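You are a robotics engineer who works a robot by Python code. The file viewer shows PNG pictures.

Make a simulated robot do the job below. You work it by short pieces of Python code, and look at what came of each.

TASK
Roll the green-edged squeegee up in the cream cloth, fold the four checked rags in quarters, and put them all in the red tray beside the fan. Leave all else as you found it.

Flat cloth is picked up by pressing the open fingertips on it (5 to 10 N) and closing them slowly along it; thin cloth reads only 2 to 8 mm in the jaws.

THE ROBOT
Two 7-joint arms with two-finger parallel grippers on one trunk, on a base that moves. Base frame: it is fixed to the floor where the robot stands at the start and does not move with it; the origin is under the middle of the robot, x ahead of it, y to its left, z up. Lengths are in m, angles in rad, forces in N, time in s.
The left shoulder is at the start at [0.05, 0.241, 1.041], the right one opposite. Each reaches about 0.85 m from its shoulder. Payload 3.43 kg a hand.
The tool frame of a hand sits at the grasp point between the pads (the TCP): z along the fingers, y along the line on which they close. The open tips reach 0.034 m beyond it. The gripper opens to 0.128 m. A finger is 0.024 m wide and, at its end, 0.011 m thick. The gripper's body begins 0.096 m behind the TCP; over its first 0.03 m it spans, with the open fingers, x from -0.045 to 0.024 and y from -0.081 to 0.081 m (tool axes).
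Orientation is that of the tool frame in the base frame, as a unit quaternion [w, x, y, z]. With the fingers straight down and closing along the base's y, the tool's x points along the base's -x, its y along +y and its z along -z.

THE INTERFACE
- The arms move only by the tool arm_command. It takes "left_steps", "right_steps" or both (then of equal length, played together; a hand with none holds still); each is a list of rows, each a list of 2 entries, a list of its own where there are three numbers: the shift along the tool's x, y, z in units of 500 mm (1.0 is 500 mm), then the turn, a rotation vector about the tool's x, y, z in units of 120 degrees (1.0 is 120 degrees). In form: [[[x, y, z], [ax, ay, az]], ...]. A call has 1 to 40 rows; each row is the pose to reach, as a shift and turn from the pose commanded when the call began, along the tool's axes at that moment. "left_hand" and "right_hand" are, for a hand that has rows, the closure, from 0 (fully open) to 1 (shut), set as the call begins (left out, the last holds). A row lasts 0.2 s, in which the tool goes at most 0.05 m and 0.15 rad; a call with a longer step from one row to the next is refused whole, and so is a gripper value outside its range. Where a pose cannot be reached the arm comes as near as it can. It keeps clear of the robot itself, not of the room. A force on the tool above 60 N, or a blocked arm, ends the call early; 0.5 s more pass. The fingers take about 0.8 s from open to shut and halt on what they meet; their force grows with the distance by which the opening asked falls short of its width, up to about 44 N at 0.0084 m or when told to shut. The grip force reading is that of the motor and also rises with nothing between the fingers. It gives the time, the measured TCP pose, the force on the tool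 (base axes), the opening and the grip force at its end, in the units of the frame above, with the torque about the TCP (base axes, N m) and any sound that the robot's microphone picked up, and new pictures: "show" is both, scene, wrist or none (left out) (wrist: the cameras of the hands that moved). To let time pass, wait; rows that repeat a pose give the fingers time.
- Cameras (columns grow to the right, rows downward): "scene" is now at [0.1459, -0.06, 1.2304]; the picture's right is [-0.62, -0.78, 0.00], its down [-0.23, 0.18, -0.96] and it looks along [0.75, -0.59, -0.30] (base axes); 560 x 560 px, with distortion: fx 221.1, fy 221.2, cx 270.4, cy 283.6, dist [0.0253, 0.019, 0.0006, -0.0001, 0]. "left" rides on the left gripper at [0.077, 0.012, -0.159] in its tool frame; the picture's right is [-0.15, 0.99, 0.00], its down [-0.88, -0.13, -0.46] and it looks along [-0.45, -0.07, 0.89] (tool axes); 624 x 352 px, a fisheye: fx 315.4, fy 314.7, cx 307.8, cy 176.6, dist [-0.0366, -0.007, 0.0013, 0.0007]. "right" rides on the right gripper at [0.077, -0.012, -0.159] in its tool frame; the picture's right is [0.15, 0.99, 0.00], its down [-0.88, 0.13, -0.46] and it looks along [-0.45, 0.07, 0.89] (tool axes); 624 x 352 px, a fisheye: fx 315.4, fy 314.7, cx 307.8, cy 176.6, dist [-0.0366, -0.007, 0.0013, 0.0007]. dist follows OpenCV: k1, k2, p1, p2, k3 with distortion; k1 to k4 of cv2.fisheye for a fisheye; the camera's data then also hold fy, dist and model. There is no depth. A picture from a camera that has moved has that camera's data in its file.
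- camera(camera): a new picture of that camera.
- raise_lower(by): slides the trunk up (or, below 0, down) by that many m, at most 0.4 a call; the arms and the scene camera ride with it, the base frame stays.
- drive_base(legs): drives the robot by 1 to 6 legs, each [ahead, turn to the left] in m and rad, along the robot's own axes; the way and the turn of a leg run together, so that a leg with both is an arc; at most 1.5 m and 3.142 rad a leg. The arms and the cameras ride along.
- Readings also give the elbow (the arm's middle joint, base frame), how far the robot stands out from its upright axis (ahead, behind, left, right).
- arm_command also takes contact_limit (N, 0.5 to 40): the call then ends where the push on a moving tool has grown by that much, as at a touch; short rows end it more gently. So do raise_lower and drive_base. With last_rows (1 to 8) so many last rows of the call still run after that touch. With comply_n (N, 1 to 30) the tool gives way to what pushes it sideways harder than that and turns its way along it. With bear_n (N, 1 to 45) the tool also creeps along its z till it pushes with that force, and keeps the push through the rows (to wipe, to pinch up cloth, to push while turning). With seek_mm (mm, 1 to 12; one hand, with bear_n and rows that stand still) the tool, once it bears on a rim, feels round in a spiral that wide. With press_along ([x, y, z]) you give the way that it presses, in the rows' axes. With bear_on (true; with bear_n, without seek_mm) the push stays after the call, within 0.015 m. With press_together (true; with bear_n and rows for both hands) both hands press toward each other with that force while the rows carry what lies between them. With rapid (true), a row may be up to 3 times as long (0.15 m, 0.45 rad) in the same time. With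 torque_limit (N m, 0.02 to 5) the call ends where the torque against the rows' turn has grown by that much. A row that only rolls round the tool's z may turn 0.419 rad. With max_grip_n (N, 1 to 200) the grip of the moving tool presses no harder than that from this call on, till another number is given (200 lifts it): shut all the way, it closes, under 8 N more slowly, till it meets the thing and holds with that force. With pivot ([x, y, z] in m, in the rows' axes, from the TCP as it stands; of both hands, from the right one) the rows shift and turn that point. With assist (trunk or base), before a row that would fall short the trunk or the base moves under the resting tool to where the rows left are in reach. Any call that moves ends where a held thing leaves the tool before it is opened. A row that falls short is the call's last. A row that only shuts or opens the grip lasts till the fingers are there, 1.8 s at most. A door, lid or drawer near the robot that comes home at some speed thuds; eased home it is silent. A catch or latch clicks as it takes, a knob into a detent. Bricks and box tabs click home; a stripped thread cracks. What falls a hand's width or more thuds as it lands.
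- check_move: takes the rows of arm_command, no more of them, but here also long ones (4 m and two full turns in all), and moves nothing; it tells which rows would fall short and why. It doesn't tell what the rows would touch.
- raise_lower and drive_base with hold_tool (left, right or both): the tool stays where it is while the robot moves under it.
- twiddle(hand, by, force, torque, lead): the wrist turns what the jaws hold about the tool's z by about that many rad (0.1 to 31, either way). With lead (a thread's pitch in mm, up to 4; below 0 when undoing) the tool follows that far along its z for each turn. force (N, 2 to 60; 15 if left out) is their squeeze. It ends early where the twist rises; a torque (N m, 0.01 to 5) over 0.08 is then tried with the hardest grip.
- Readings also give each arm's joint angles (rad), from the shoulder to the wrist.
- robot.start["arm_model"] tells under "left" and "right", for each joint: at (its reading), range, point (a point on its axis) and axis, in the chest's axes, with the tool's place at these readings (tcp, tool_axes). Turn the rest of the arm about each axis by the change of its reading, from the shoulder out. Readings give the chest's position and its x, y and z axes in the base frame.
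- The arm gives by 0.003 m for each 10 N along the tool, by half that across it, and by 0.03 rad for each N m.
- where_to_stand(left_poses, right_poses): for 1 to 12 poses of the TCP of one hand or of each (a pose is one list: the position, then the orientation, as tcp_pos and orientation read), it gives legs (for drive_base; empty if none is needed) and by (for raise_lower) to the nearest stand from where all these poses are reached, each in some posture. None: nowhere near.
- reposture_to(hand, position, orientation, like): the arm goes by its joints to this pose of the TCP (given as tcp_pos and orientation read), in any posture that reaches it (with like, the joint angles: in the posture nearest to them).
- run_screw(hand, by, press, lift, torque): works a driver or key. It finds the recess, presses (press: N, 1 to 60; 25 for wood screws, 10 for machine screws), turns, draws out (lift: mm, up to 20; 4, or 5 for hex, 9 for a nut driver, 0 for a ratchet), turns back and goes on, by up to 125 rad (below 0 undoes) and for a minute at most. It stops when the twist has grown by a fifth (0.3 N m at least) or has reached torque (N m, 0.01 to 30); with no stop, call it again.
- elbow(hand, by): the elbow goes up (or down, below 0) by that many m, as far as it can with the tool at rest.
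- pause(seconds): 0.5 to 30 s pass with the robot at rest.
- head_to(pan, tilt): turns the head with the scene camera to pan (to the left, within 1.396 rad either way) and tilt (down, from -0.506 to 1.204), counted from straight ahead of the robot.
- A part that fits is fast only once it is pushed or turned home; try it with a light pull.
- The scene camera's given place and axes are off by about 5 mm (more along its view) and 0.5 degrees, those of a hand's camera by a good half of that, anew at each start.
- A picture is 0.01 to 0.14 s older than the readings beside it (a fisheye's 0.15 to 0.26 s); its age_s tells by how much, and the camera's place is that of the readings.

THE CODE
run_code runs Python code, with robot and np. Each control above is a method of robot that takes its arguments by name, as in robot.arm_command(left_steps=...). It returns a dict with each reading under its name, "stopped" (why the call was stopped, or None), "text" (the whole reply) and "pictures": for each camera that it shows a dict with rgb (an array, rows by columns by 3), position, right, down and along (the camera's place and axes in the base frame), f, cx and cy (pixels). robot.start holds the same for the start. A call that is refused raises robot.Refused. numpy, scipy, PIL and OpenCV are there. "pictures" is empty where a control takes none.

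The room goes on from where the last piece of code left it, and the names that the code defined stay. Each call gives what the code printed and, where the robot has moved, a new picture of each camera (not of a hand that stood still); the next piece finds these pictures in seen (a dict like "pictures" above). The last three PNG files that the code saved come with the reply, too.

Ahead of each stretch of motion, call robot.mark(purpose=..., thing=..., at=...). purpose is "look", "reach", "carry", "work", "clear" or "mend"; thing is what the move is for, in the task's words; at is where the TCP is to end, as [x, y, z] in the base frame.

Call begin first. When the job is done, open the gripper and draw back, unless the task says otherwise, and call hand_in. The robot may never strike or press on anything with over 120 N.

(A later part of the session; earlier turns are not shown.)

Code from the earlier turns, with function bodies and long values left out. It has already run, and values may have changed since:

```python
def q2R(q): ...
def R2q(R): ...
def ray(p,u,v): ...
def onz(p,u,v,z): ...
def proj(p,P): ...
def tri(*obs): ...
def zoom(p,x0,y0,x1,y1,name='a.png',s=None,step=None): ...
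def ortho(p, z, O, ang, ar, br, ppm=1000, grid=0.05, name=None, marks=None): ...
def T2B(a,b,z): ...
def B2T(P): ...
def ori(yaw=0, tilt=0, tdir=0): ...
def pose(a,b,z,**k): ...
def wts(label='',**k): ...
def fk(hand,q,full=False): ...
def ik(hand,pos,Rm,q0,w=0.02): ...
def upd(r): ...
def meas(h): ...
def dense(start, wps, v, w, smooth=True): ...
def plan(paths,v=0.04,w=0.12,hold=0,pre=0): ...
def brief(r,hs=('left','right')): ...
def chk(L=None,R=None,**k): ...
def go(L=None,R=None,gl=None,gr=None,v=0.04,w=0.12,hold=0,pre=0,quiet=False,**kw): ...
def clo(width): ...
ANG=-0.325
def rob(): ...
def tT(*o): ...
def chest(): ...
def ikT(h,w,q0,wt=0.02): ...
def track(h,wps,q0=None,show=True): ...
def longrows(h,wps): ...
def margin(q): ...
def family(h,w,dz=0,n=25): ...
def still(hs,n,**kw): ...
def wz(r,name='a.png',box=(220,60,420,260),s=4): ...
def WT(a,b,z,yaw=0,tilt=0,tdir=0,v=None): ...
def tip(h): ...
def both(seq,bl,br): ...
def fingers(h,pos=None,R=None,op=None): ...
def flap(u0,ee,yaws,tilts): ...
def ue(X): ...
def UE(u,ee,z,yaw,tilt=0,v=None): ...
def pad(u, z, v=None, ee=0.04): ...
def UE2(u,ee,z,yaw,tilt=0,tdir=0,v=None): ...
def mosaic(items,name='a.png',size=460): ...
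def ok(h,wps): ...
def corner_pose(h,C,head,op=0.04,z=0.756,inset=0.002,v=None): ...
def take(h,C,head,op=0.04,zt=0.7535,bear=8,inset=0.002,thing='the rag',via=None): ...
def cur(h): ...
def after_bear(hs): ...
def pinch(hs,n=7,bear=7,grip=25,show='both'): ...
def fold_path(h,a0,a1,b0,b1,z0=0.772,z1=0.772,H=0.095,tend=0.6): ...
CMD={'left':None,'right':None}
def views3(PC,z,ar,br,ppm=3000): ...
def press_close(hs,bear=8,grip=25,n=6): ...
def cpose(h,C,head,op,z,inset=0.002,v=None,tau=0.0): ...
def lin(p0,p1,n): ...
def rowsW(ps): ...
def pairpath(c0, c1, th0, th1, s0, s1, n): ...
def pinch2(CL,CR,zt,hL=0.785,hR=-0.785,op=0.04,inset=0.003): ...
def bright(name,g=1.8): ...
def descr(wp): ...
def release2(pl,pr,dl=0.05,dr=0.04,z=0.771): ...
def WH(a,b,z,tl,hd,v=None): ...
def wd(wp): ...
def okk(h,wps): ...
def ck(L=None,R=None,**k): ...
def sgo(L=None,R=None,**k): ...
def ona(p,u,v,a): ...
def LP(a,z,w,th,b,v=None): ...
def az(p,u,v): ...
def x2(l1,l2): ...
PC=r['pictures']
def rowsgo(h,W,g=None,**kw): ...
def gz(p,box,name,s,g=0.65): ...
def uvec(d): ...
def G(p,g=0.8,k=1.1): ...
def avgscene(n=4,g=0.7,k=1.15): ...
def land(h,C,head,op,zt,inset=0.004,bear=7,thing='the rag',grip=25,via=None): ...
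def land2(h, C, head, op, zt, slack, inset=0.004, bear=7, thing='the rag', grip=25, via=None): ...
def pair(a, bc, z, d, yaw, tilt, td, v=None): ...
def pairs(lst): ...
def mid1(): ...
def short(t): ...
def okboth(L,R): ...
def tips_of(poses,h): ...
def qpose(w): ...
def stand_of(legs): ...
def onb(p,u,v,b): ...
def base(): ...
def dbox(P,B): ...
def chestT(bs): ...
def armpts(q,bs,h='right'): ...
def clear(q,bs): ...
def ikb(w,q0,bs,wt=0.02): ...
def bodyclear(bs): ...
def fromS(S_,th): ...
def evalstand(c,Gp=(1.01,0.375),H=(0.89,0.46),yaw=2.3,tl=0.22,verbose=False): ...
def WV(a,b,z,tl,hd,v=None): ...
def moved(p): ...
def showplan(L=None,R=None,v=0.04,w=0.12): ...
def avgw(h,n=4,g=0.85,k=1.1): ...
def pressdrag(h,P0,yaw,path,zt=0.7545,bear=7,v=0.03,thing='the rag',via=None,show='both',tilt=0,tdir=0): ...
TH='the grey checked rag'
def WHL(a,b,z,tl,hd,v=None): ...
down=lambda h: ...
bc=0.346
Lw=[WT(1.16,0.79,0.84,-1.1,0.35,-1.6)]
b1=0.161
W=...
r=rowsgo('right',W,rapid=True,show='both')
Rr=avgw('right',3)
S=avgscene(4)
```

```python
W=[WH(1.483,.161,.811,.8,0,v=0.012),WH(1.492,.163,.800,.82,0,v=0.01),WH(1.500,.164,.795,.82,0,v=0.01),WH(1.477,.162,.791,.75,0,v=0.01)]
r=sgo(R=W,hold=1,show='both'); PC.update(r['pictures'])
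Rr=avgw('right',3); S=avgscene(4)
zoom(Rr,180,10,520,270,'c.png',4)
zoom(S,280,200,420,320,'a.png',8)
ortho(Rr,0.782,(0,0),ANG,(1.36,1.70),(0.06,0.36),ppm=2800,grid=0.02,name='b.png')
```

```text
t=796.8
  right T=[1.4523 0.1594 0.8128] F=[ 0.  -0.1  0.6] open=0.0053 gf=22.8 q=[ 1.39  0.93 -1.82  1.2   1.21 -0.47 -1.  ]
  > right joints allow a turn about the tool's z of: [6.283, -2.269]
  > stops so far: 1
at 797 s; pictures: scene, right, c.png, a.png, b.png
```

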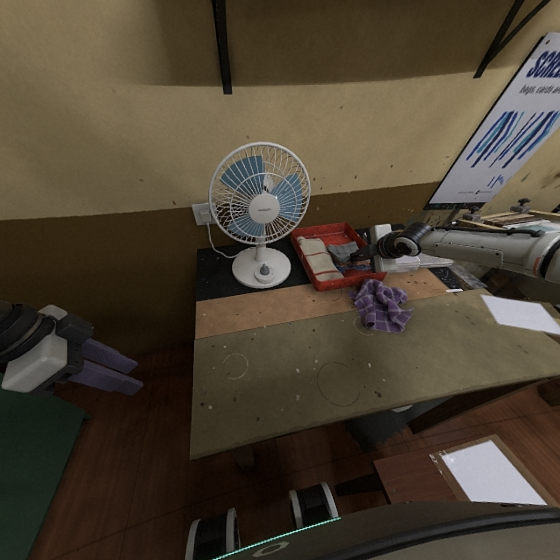

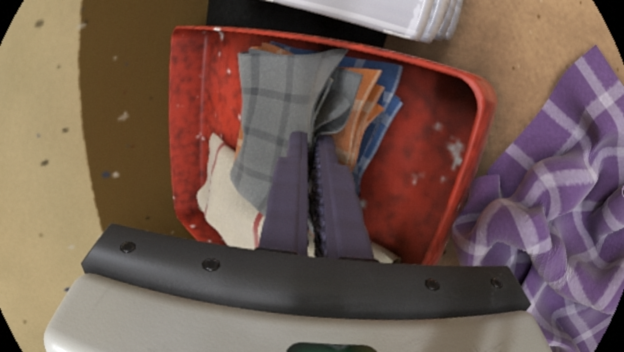

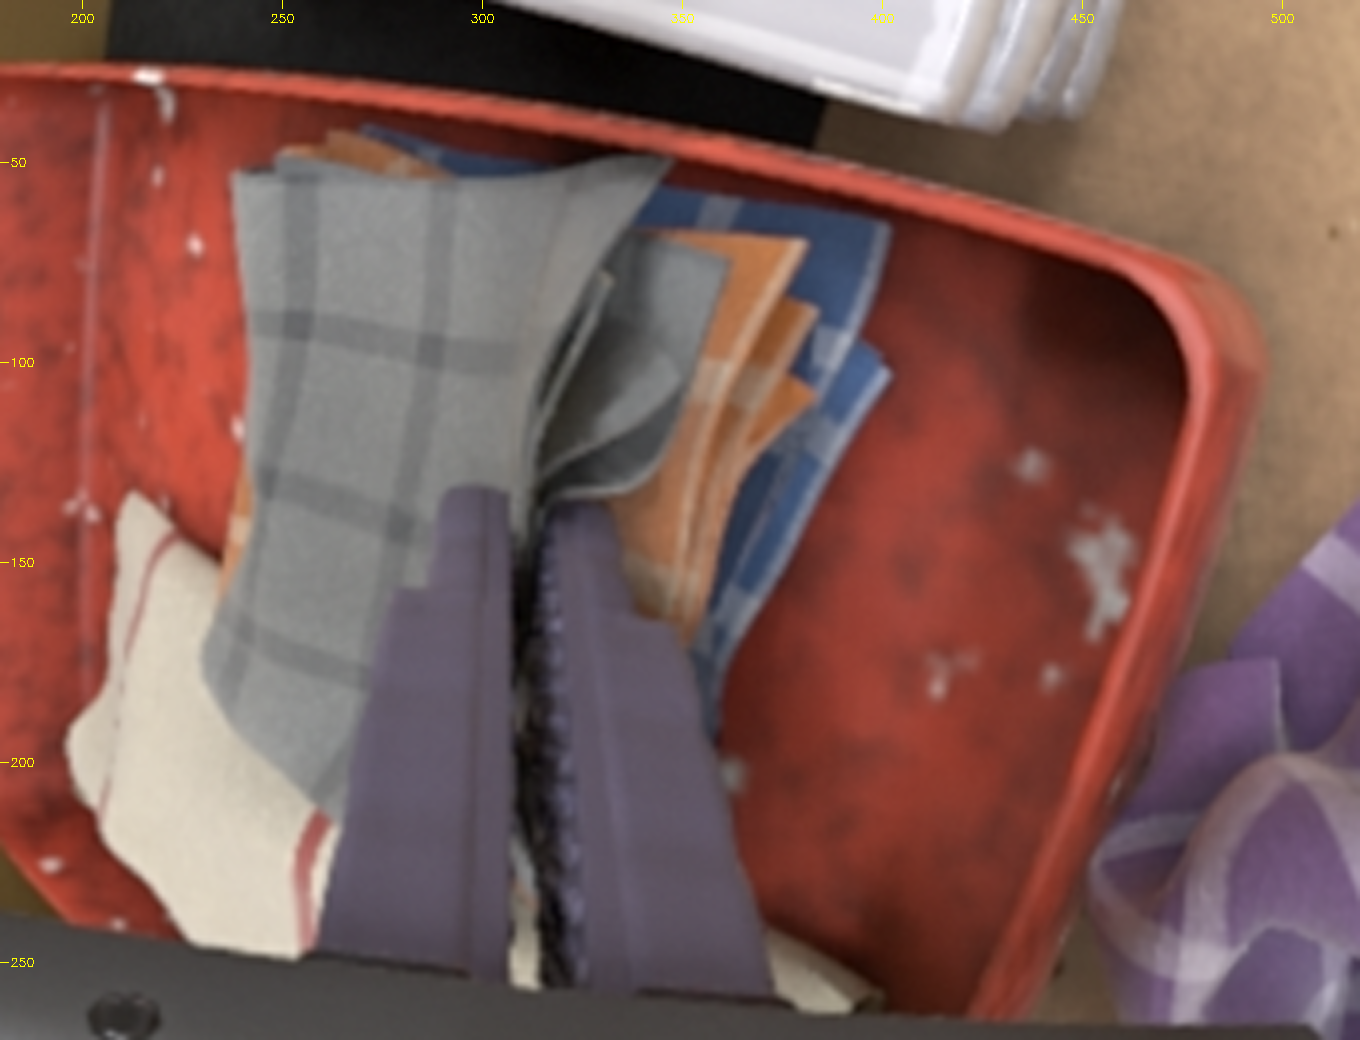

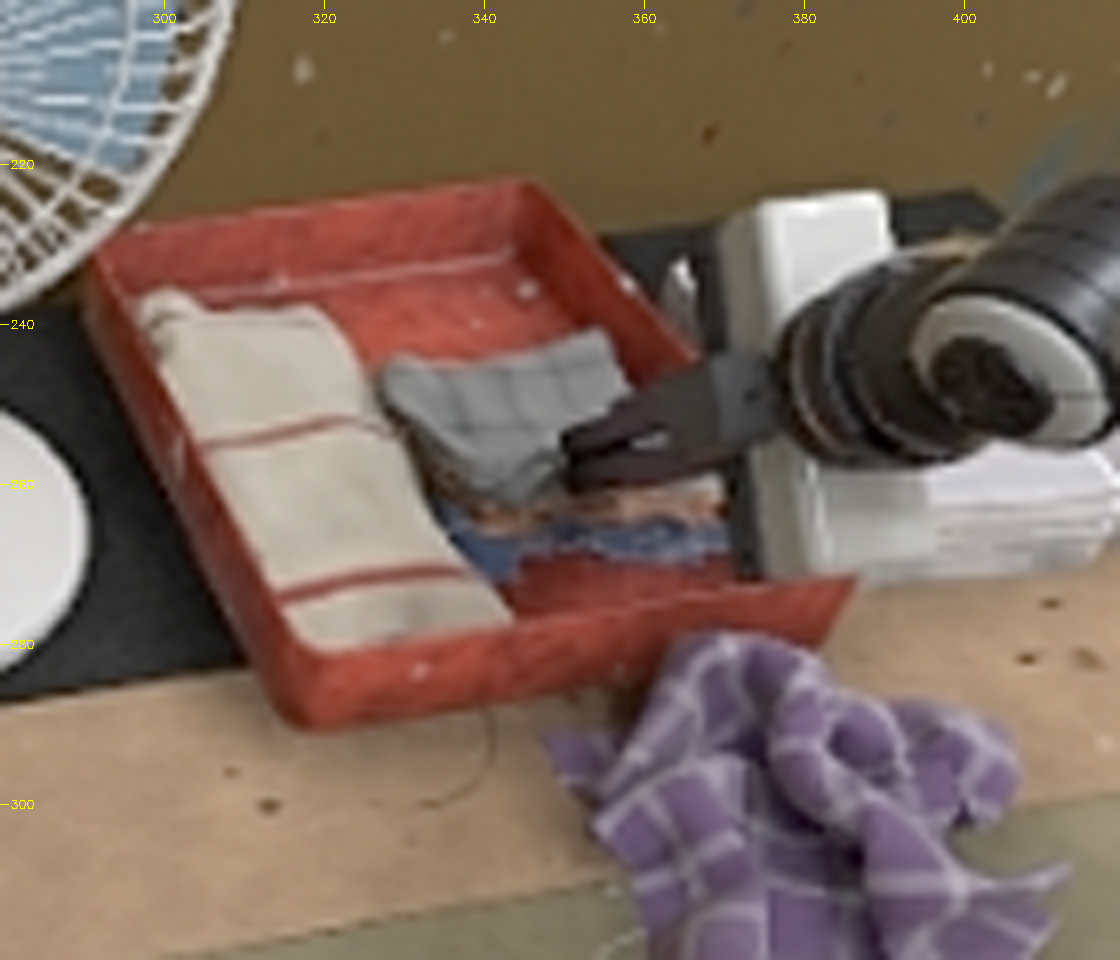

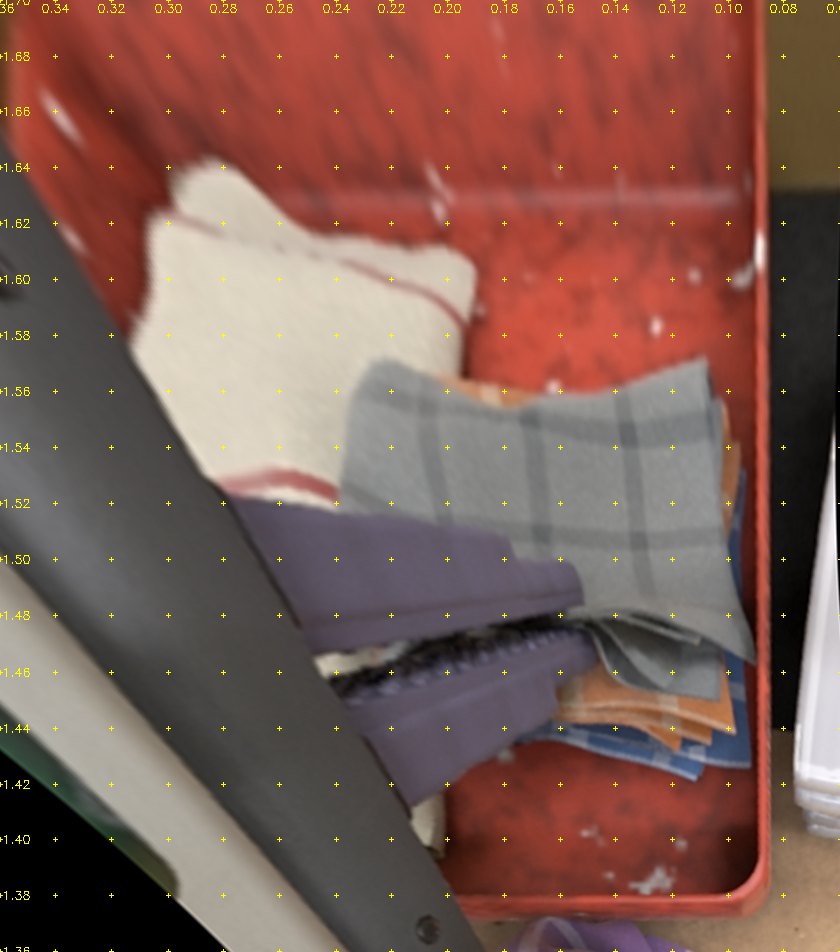

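```python
robot.mark(purpose='clear',thing=TH,at=list(map(float,T2B(1.375,0.18,0.90))))
W=[WH(1.475,.162,.7935,.72,0,v=0.004),WH(1.455,.162,.797,.64,0,v=0.01),WH(1.44,.162,.805,.58,0,v=0.012),WH(1.42,.166,.835,.52,0,v=0.025),WH(1.385,.18,.872,.38,0,v=0.03)]
r=sgo(R=W,gr=clo(0.016),pre=2,hold=1,max_grip_n=200,show='both'); PC.update(r['pictures'])
Rr=avgw('right',3); S=avgscene(4)
zoom(S,280,200,420,320,'a.png',8)
ortho(Rr,0.785,(0,0),ANG,(1.36,1.70),(0.06,0.36),ppm=2800,grid=0.02,name='b.png')
ortho(Rr,0.757,(0,0),ANG,(1.12,1.42),(-0.02,0.30),ppm=3400,grid=0.02,name='c.png')
```

```text
t=800.0
  right T=[1.3712 0.1777 0.9011] F=[-0.6 -1.3 -2.1] open=0.0163 gf=0.0 q=[ 1.66  1.03 -1.8   1.42  1.49 -1.09 -1.15]
  > right joints allow a turn about the tool's z of: [4.014, -1.745]
  > stops so far: 1
at 800 s; pictures: scene, right, a.png, b.png, c.png
```

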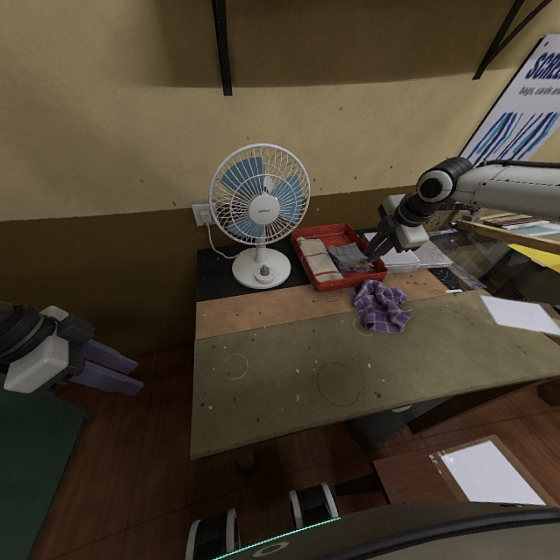

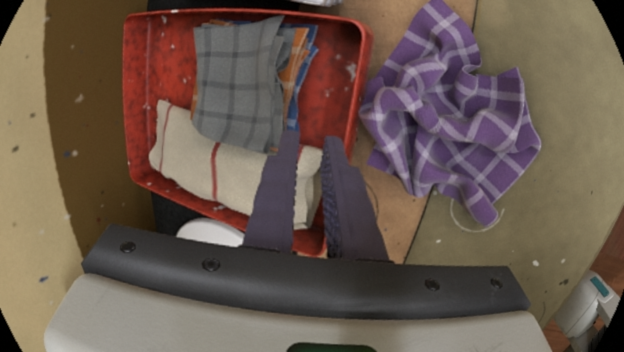

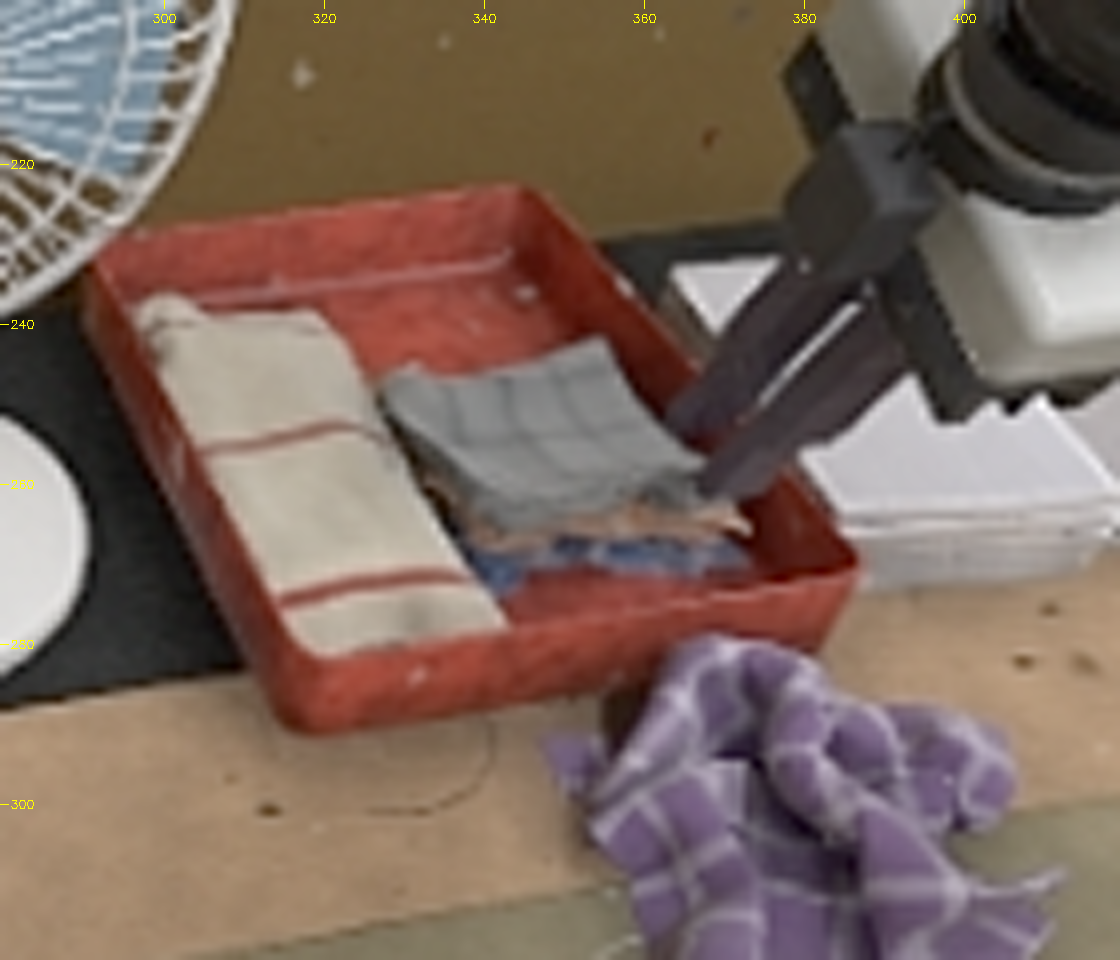

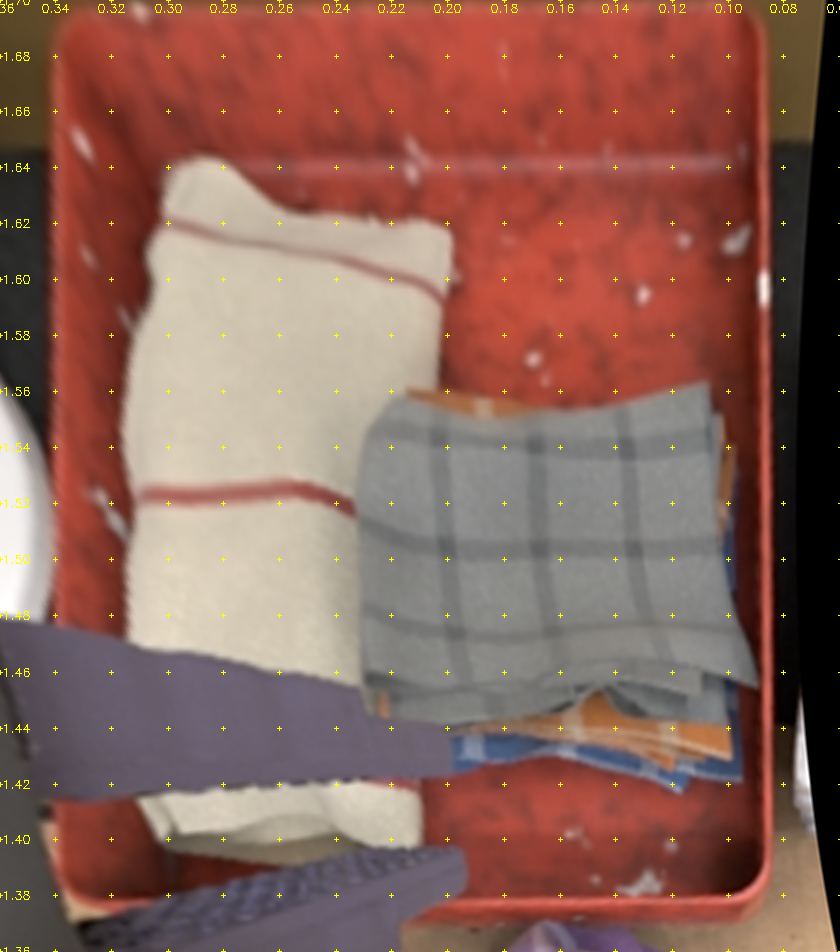

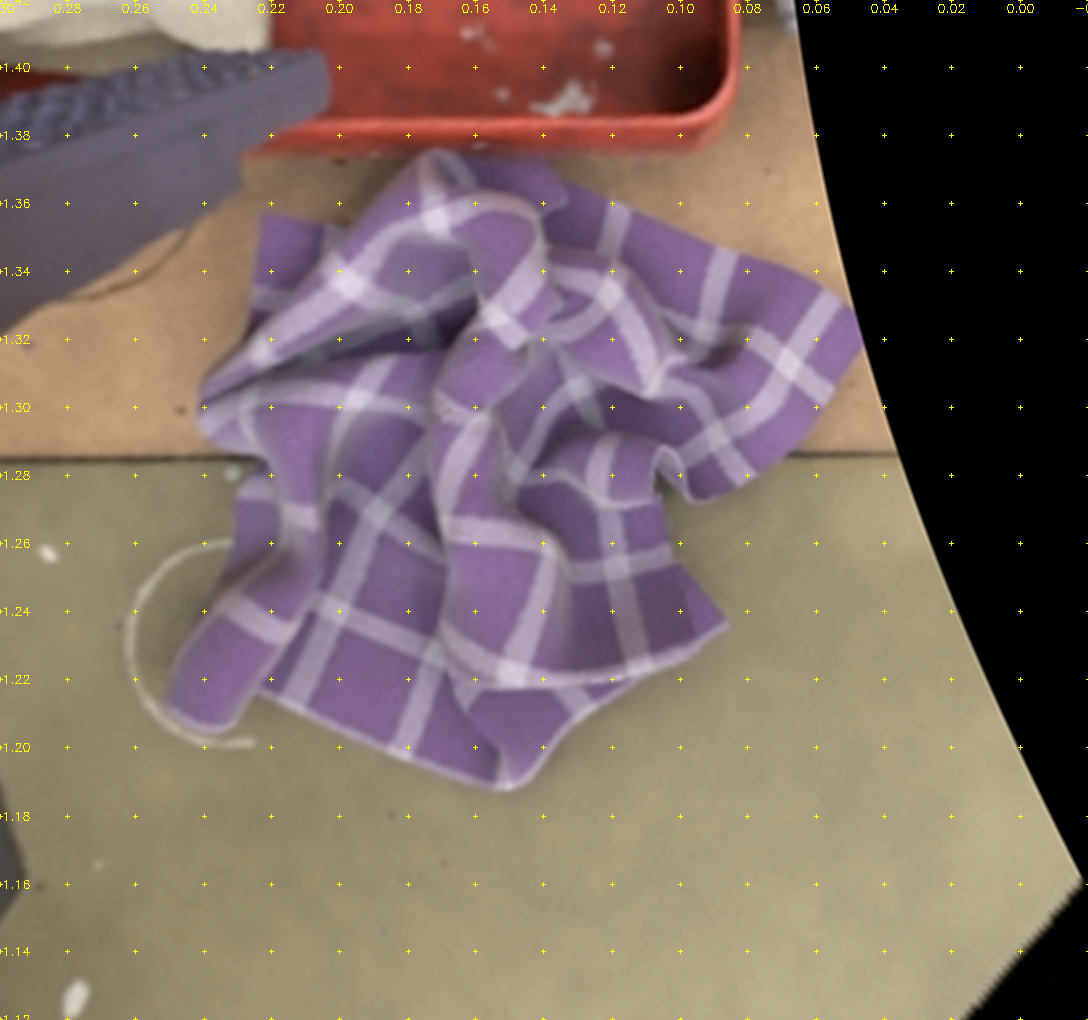

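```python
TH='the purple checked rag'; P0=np.array([1.345,0.2235]); zt=0.7525; yaw=1.571
robot.mark(purpose='reach',thing=TH,at=list(map(float,T2B(*P0,zt+0.034))))
W=[WT(1.35,0.215,0.84,yaw,0.1,0),WT(P0[0]-0.002,P0[1]+0.004,0.80,yaw,v=0.02),WT(P0[0]-0.001,P0[1]+0.002,0.772,yaw,v=0.012)]
r=sgo(R=W,gr=1.0,max_grip_n=10,hold=1,show='wrist'); PC.update(r['pictures'])
print(tip('right'))
Rr=avgw('right',3)
ortho(Rr,0.753,(0,0),ANG,(1.28,1.40),(0.14,0.28),ppm=7000,grid=0.01,name='a.png',marks=[P0])
```

```text
t=801.8
  right T=[1.3426 0.2239 0.8031] F=[-0.7  0.6  0.5] open=0.0000 gf=24.1 q=[ 1.51  0.74 -1.85  1.09  1.68 -1.27 -1.24]
  > right joints allow a turn about the tool's z of: [4.189, -1.745]
  > stops so far: 1
[1.3425 0.224  0.7691]
at 802 s; pictures: scene, right, a.png
```

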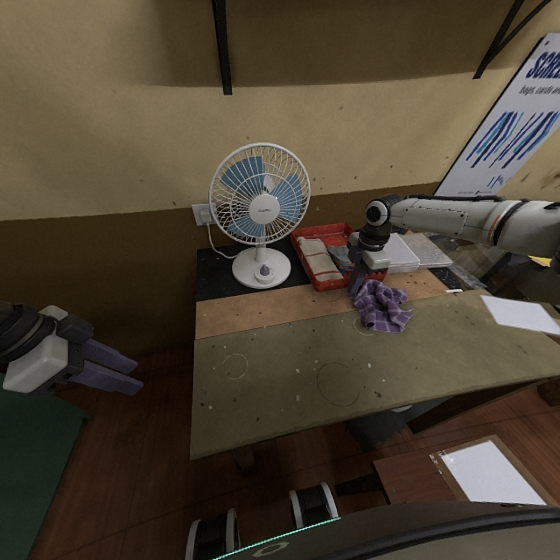

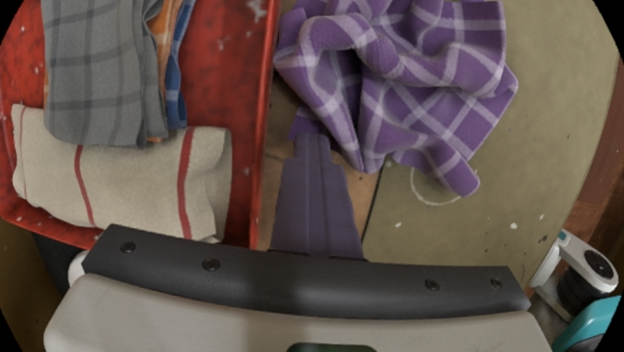

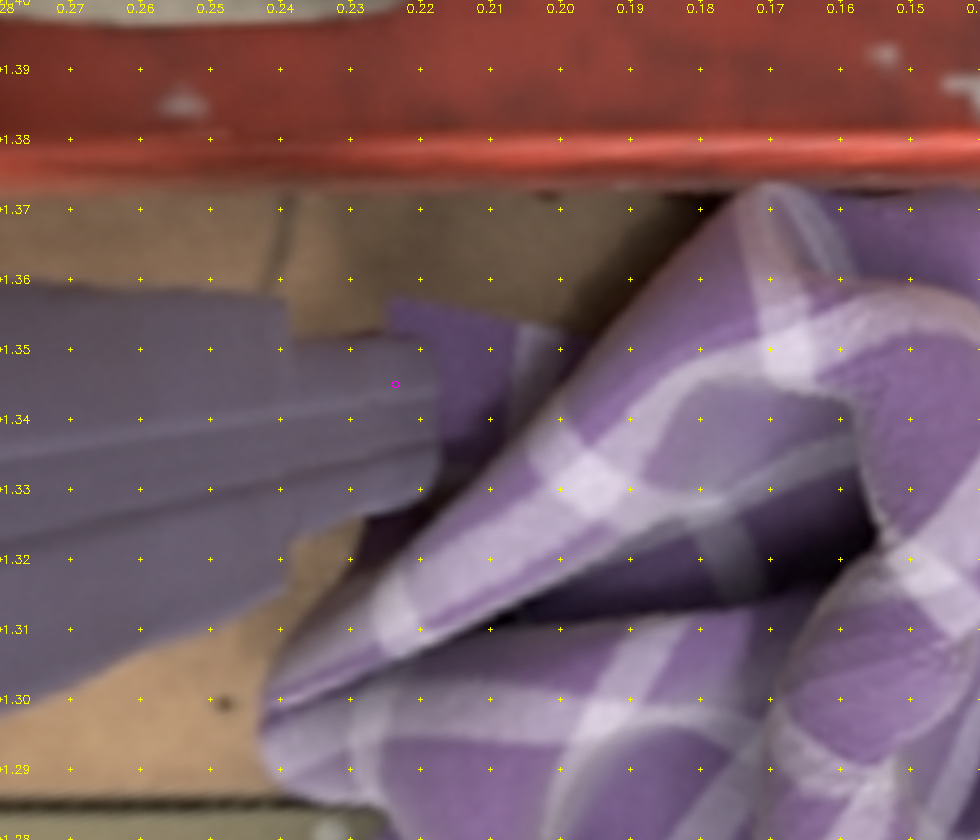

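```python
r=sgo(R=[WT(1.346,0.222,zt+0.003,yaw,v=0.01)],quiet=True); print(tip('right'))
robot.mark(purpose='work',thing=TH,at=list(map(float,T2B(1.315,0.62,zt+0.034))))
W=[WT(*p,zt+0.003,yaw) for p in [(1.338,0.29),(1.318,0.42),(1.315,0.62)]]
r=sgo(R=W,v=0.03,pre=3,bear_n=7,show='both'); after_bear(['right']); PC.update(r['pictures'])
print(tip('right'))
Rr=avgw('right'); S=avgscene()
ortho(Rr,0.755,(0,0),ANG,(1.02,1.42),(0.24,0.68),ppm=2600,grid=0.02,name='a.png')
ortho(S,0.755,(0,0),ANG,(1.02,1.42),(0.24,0.68),ppm=2600,grid=0.02,name='b.png')
```

```text
[1.3441 0.2202 0.7525]
t=806.7
  right T=[1.3155 0.6166 0.7855] F=[-1.7 -1.4  4.7] open=0.0000 gf=23.9 q=[ 1.38 -0.09 -1.7   0.83  1.5  -1.36 -0.62]
  > right joints allow a turn about the tool's z of: [3.665, -2.269]
  > stops so far: 1
[1.3155 0.6165 0.7515]
at 807 s; pictures: scene, right, a.png, b.png
```

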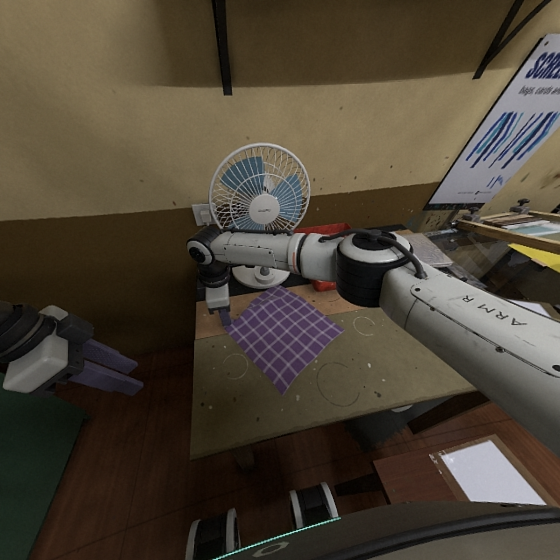

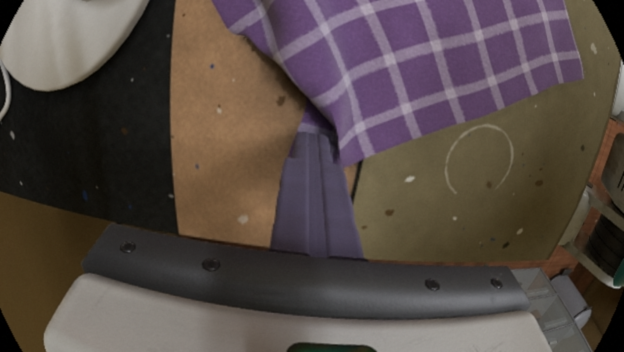

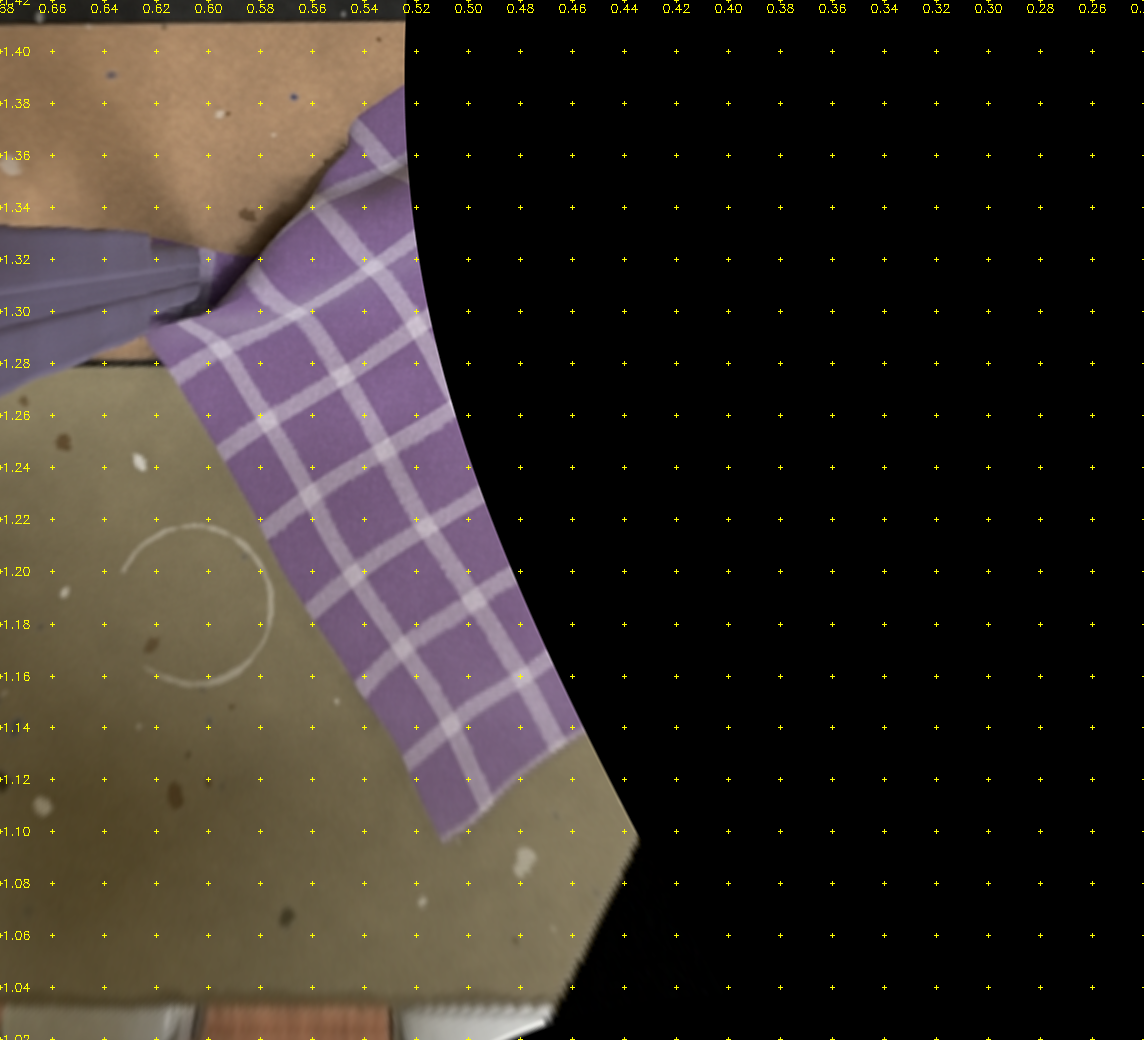

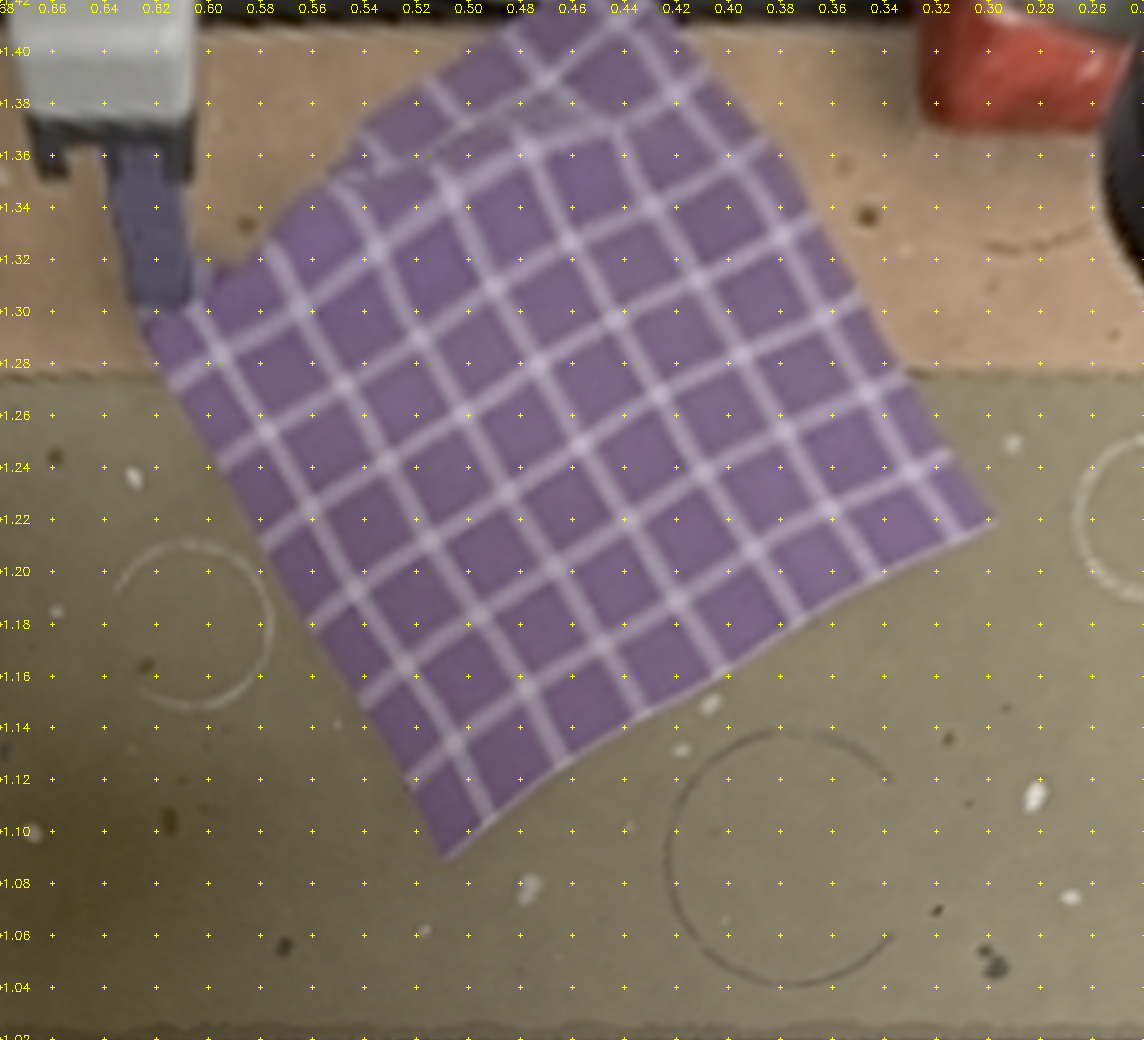

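```python
robot.mark(purpose='work',thing=TH,at=list(map(float,T2B(1.32,0.63,zt+0.034))))
zc=B2T(CMD['right'][0])[2]-0.034
r=sgo(R=[WT(1.322,0.632,zc,yaw+0.5)],v=0.02,w=0.13,bear_n=7,quiet=True); after_bear(['right'])
C=np.array([1.096,0.509]); dg=uvec(np.radians(167)); PN=C-dg*0.016; print(PN)
robot.mark(purpose='reach',thing=TH,at=list(map(float,T2B(*PN,0.82))))
R=[WT(1.322,0.63,0.775,yaw+0.5,v=0.015),WT(1.29,0.50,0.82,1.9),WT(1.245,0.33,0.835,1.75)]
L=[WT(1.155,0.77,0.84,-1.1,0.33,-1.6,v=0.01),WT(1.125,0.63,0.825,-1.05,0.15,-1.6),WT(*PN,0.785,-1.03,v=0.03)]
print(ck(L,R)); showplan(L,R)
```

```text
[1.1116 0.5054]
every row is in reach
0 [1.159 0.785 0.84 ] [1.321 0.632 0.755]
1 [1.157 0.776 0.84 ] [1.322 0.631 0.767]
2 [1.153 0.759 0.839] [1.32  0.62  0.778]
3 [1.145 0.724 0.835] [1.311 0.587 0.79 ]
4 [1.138 0.688 0.831] [1.303 0.554 0.801]
5 [1.13  0.653 0.827] [1.295 0.521 0.813]
6 [1.124 0.621 0.822] [1.287 0.488 0.821]
7 [1.121 0.595 0.814] [1.277 0.452 0.824]
8 [1.118 0.569 0.805] [1.268 0.417 0.827]
9 [1.116 0.543 0.797] [1.259 0.381 0.83 ]
10 [1.113 0.517 0.789] [1.249 0.346 0.834]
11 [1.112 0.505 0.785] [1.245 0.33  0.835]
at 808 s; pictures: scene, right
```

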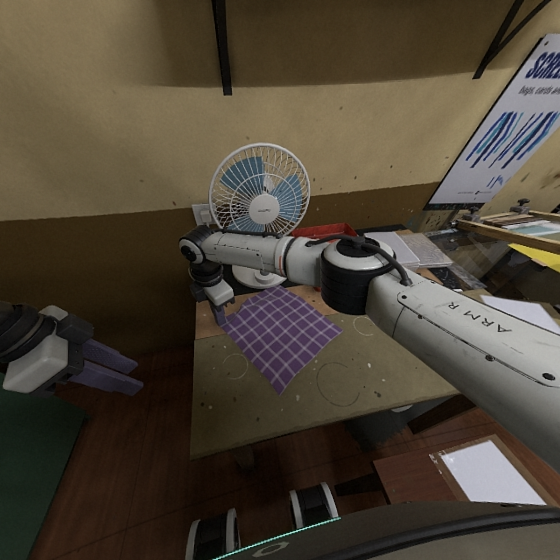

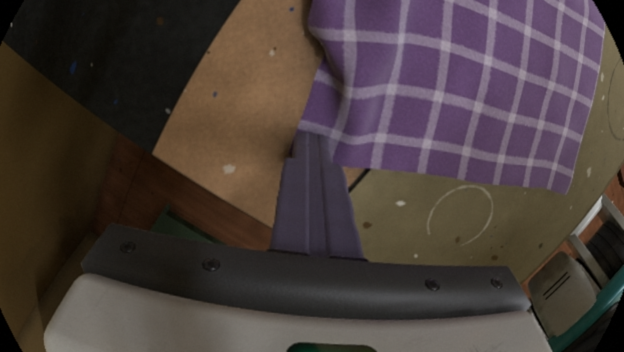

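```python
S=avgscene()
print(np.round(B2T(onz(S,279,393,0.755)),3), np.round(B2T(onz(PC['right'],568,192,0.755)),3))
C=np.array([1.099,0.521]); PN=C-dg*0.016
L=[WT(1.155,0.77,0.84,-1.1,0.33,-1.6,v=0.01),WT(1.125,0.64,0.825,-1.05,0.15,-1.6),WT(*PN,0.785,-1.03,v=0.03)]
r=sgo(L=L,R=R,gl=1.0,gr=clo(0.046),max_grip_n=10,hold=1,show='both'); PC.update(r['pictures'])
Lq=avgw('left',3,0.7,1.15); S=avgscene()
ortho(Lq,0.755,(0,0),ANG,(1.04,1.36),(0.42,0.68),ppm=3400,grid=0.02,name='a.png',marks=[PN])
ortho(S,0.755,(0,0),ANG,(1.02,1.46),(0.24,0.68),ppm=2400,grid=0.02,name='b.png')
```

```text
[1.095 0.514 0.755] [1.062 0.616 0.755]
t=811.2
  left T=[1.1138 0.5174 0.8199] F=[1.7 1.5 0.1] open=0.0000 gf=2.0 q=[ 1.5   0.01 -1.79  1.71  1.47 -1.37  0.69]
  right T=[1.2462 0.3301 0.868 ] F=[ 0.7  0.8 -1.8] open=0.0455 gf=0.0 q=[ 1.54  0.88 -1.66  1.74  1.54 -1.47 -0.9 ]
  > left joints allow a turn about the tool's z of: [3.665, -2.269]
  > right joints allow a turn about the tool's z of: [3.84, -2.094]
  > stops so far: 1
at 811 s; pictures: scene, right, left, a.png, b.png
```

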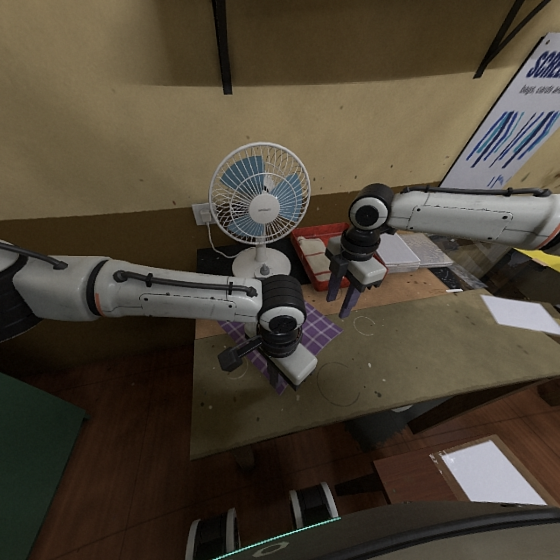

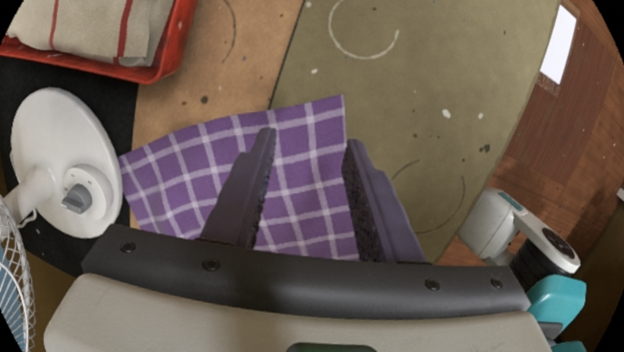

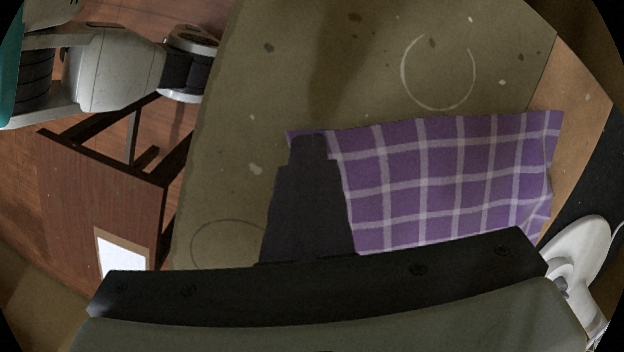

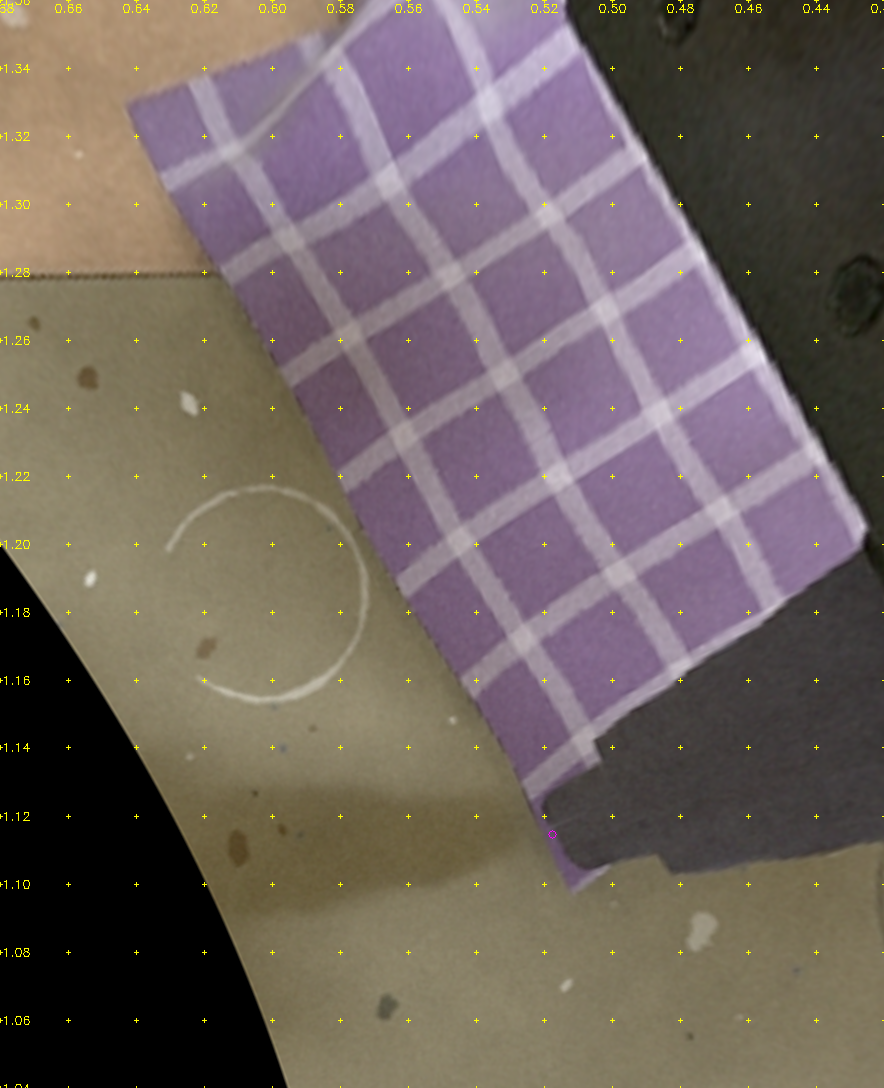

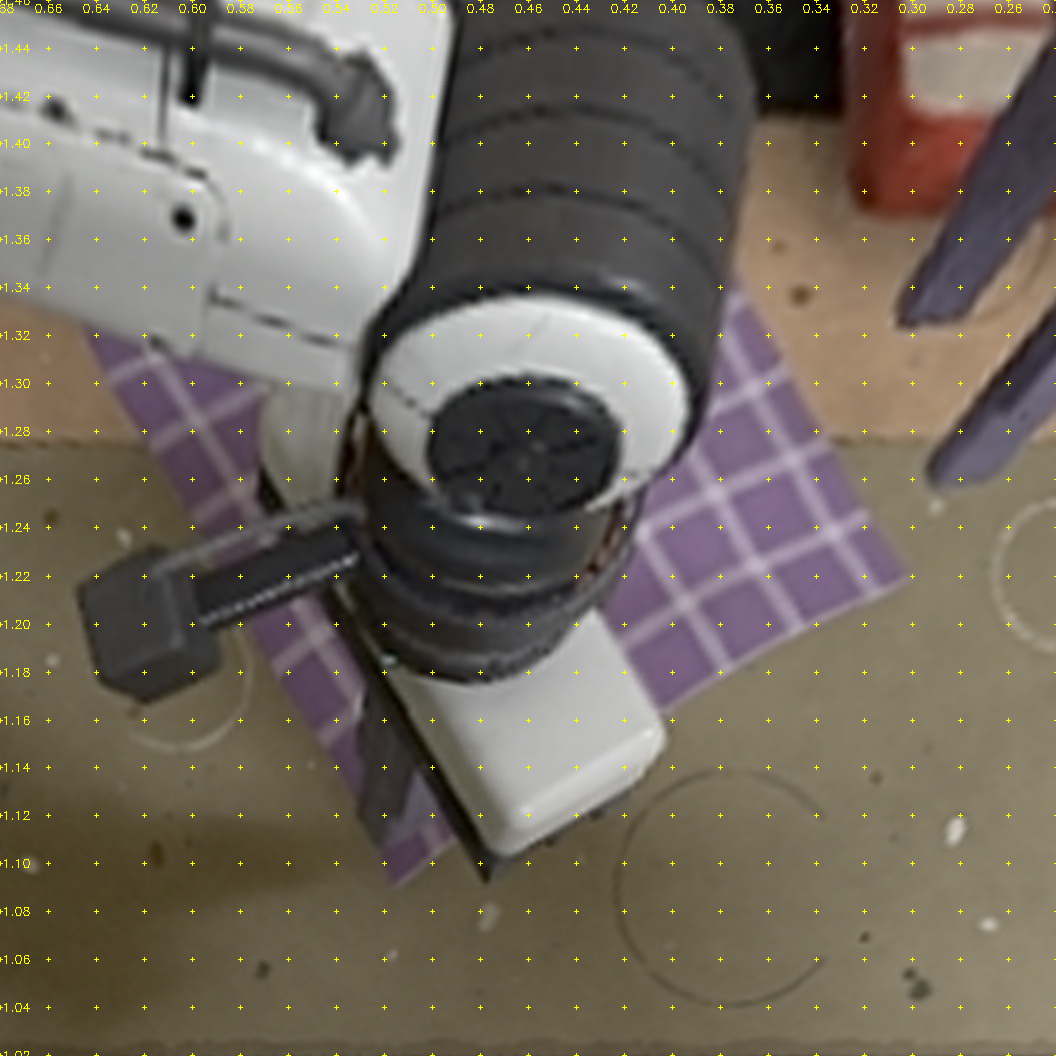

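```python
zt=0.7545
r=sgo(L=[WT(1.115,0.508,zt+0.003,-1.03,v=0.013)],quiet=True)
robot.mark(purpose='work',thing=TH,at=list(map(float,T2B(1.062,0.615,zt+0.034))))
r=sgo(L=[WT(1.085,0.555,zt+0.003,-1.2),WT(1.062,0.615,zt+0.003,-1.38)],v=0.02,pre=3,bear_n=7,show='both'); after_bear(['left']); PC.update(r['pictures'])
Lq=avgw('left',3,0.7,1.15); Rr=avgw('right',3); S=avgscene()
ortho(Lq,0.755,(0,0),ANG,(1.02,1.38),(0.32,0.72),ppm=2800,grid=0.02,name='a.png')
ortho(Rr,0.755,(0,0),ANG,(1.02,1.38),(0.32,0.72),ppm=2800,grid=0.02,name='c.png')
ortho(S,0.755,(0,0),ANG,(1.02,1.38),(0.32,0.72),ppm=2800,grid=0.02,name='b.png')
```

```text
t=814.9
  left T=[1.0617 0.614  0.788 ] F=[ 0.2 -1.   8.1] open=0.0000 gf=1.3 q=[ 1.5   0.27 -1.94  2.1   1.31 -1.27  0.5 ]
  > left joints allow a turn about the tool's z of: [3.491, -2.793]
  > stops so far: 1
at 815 s; pictures: scene, left, a.png, c.png, b.png
```

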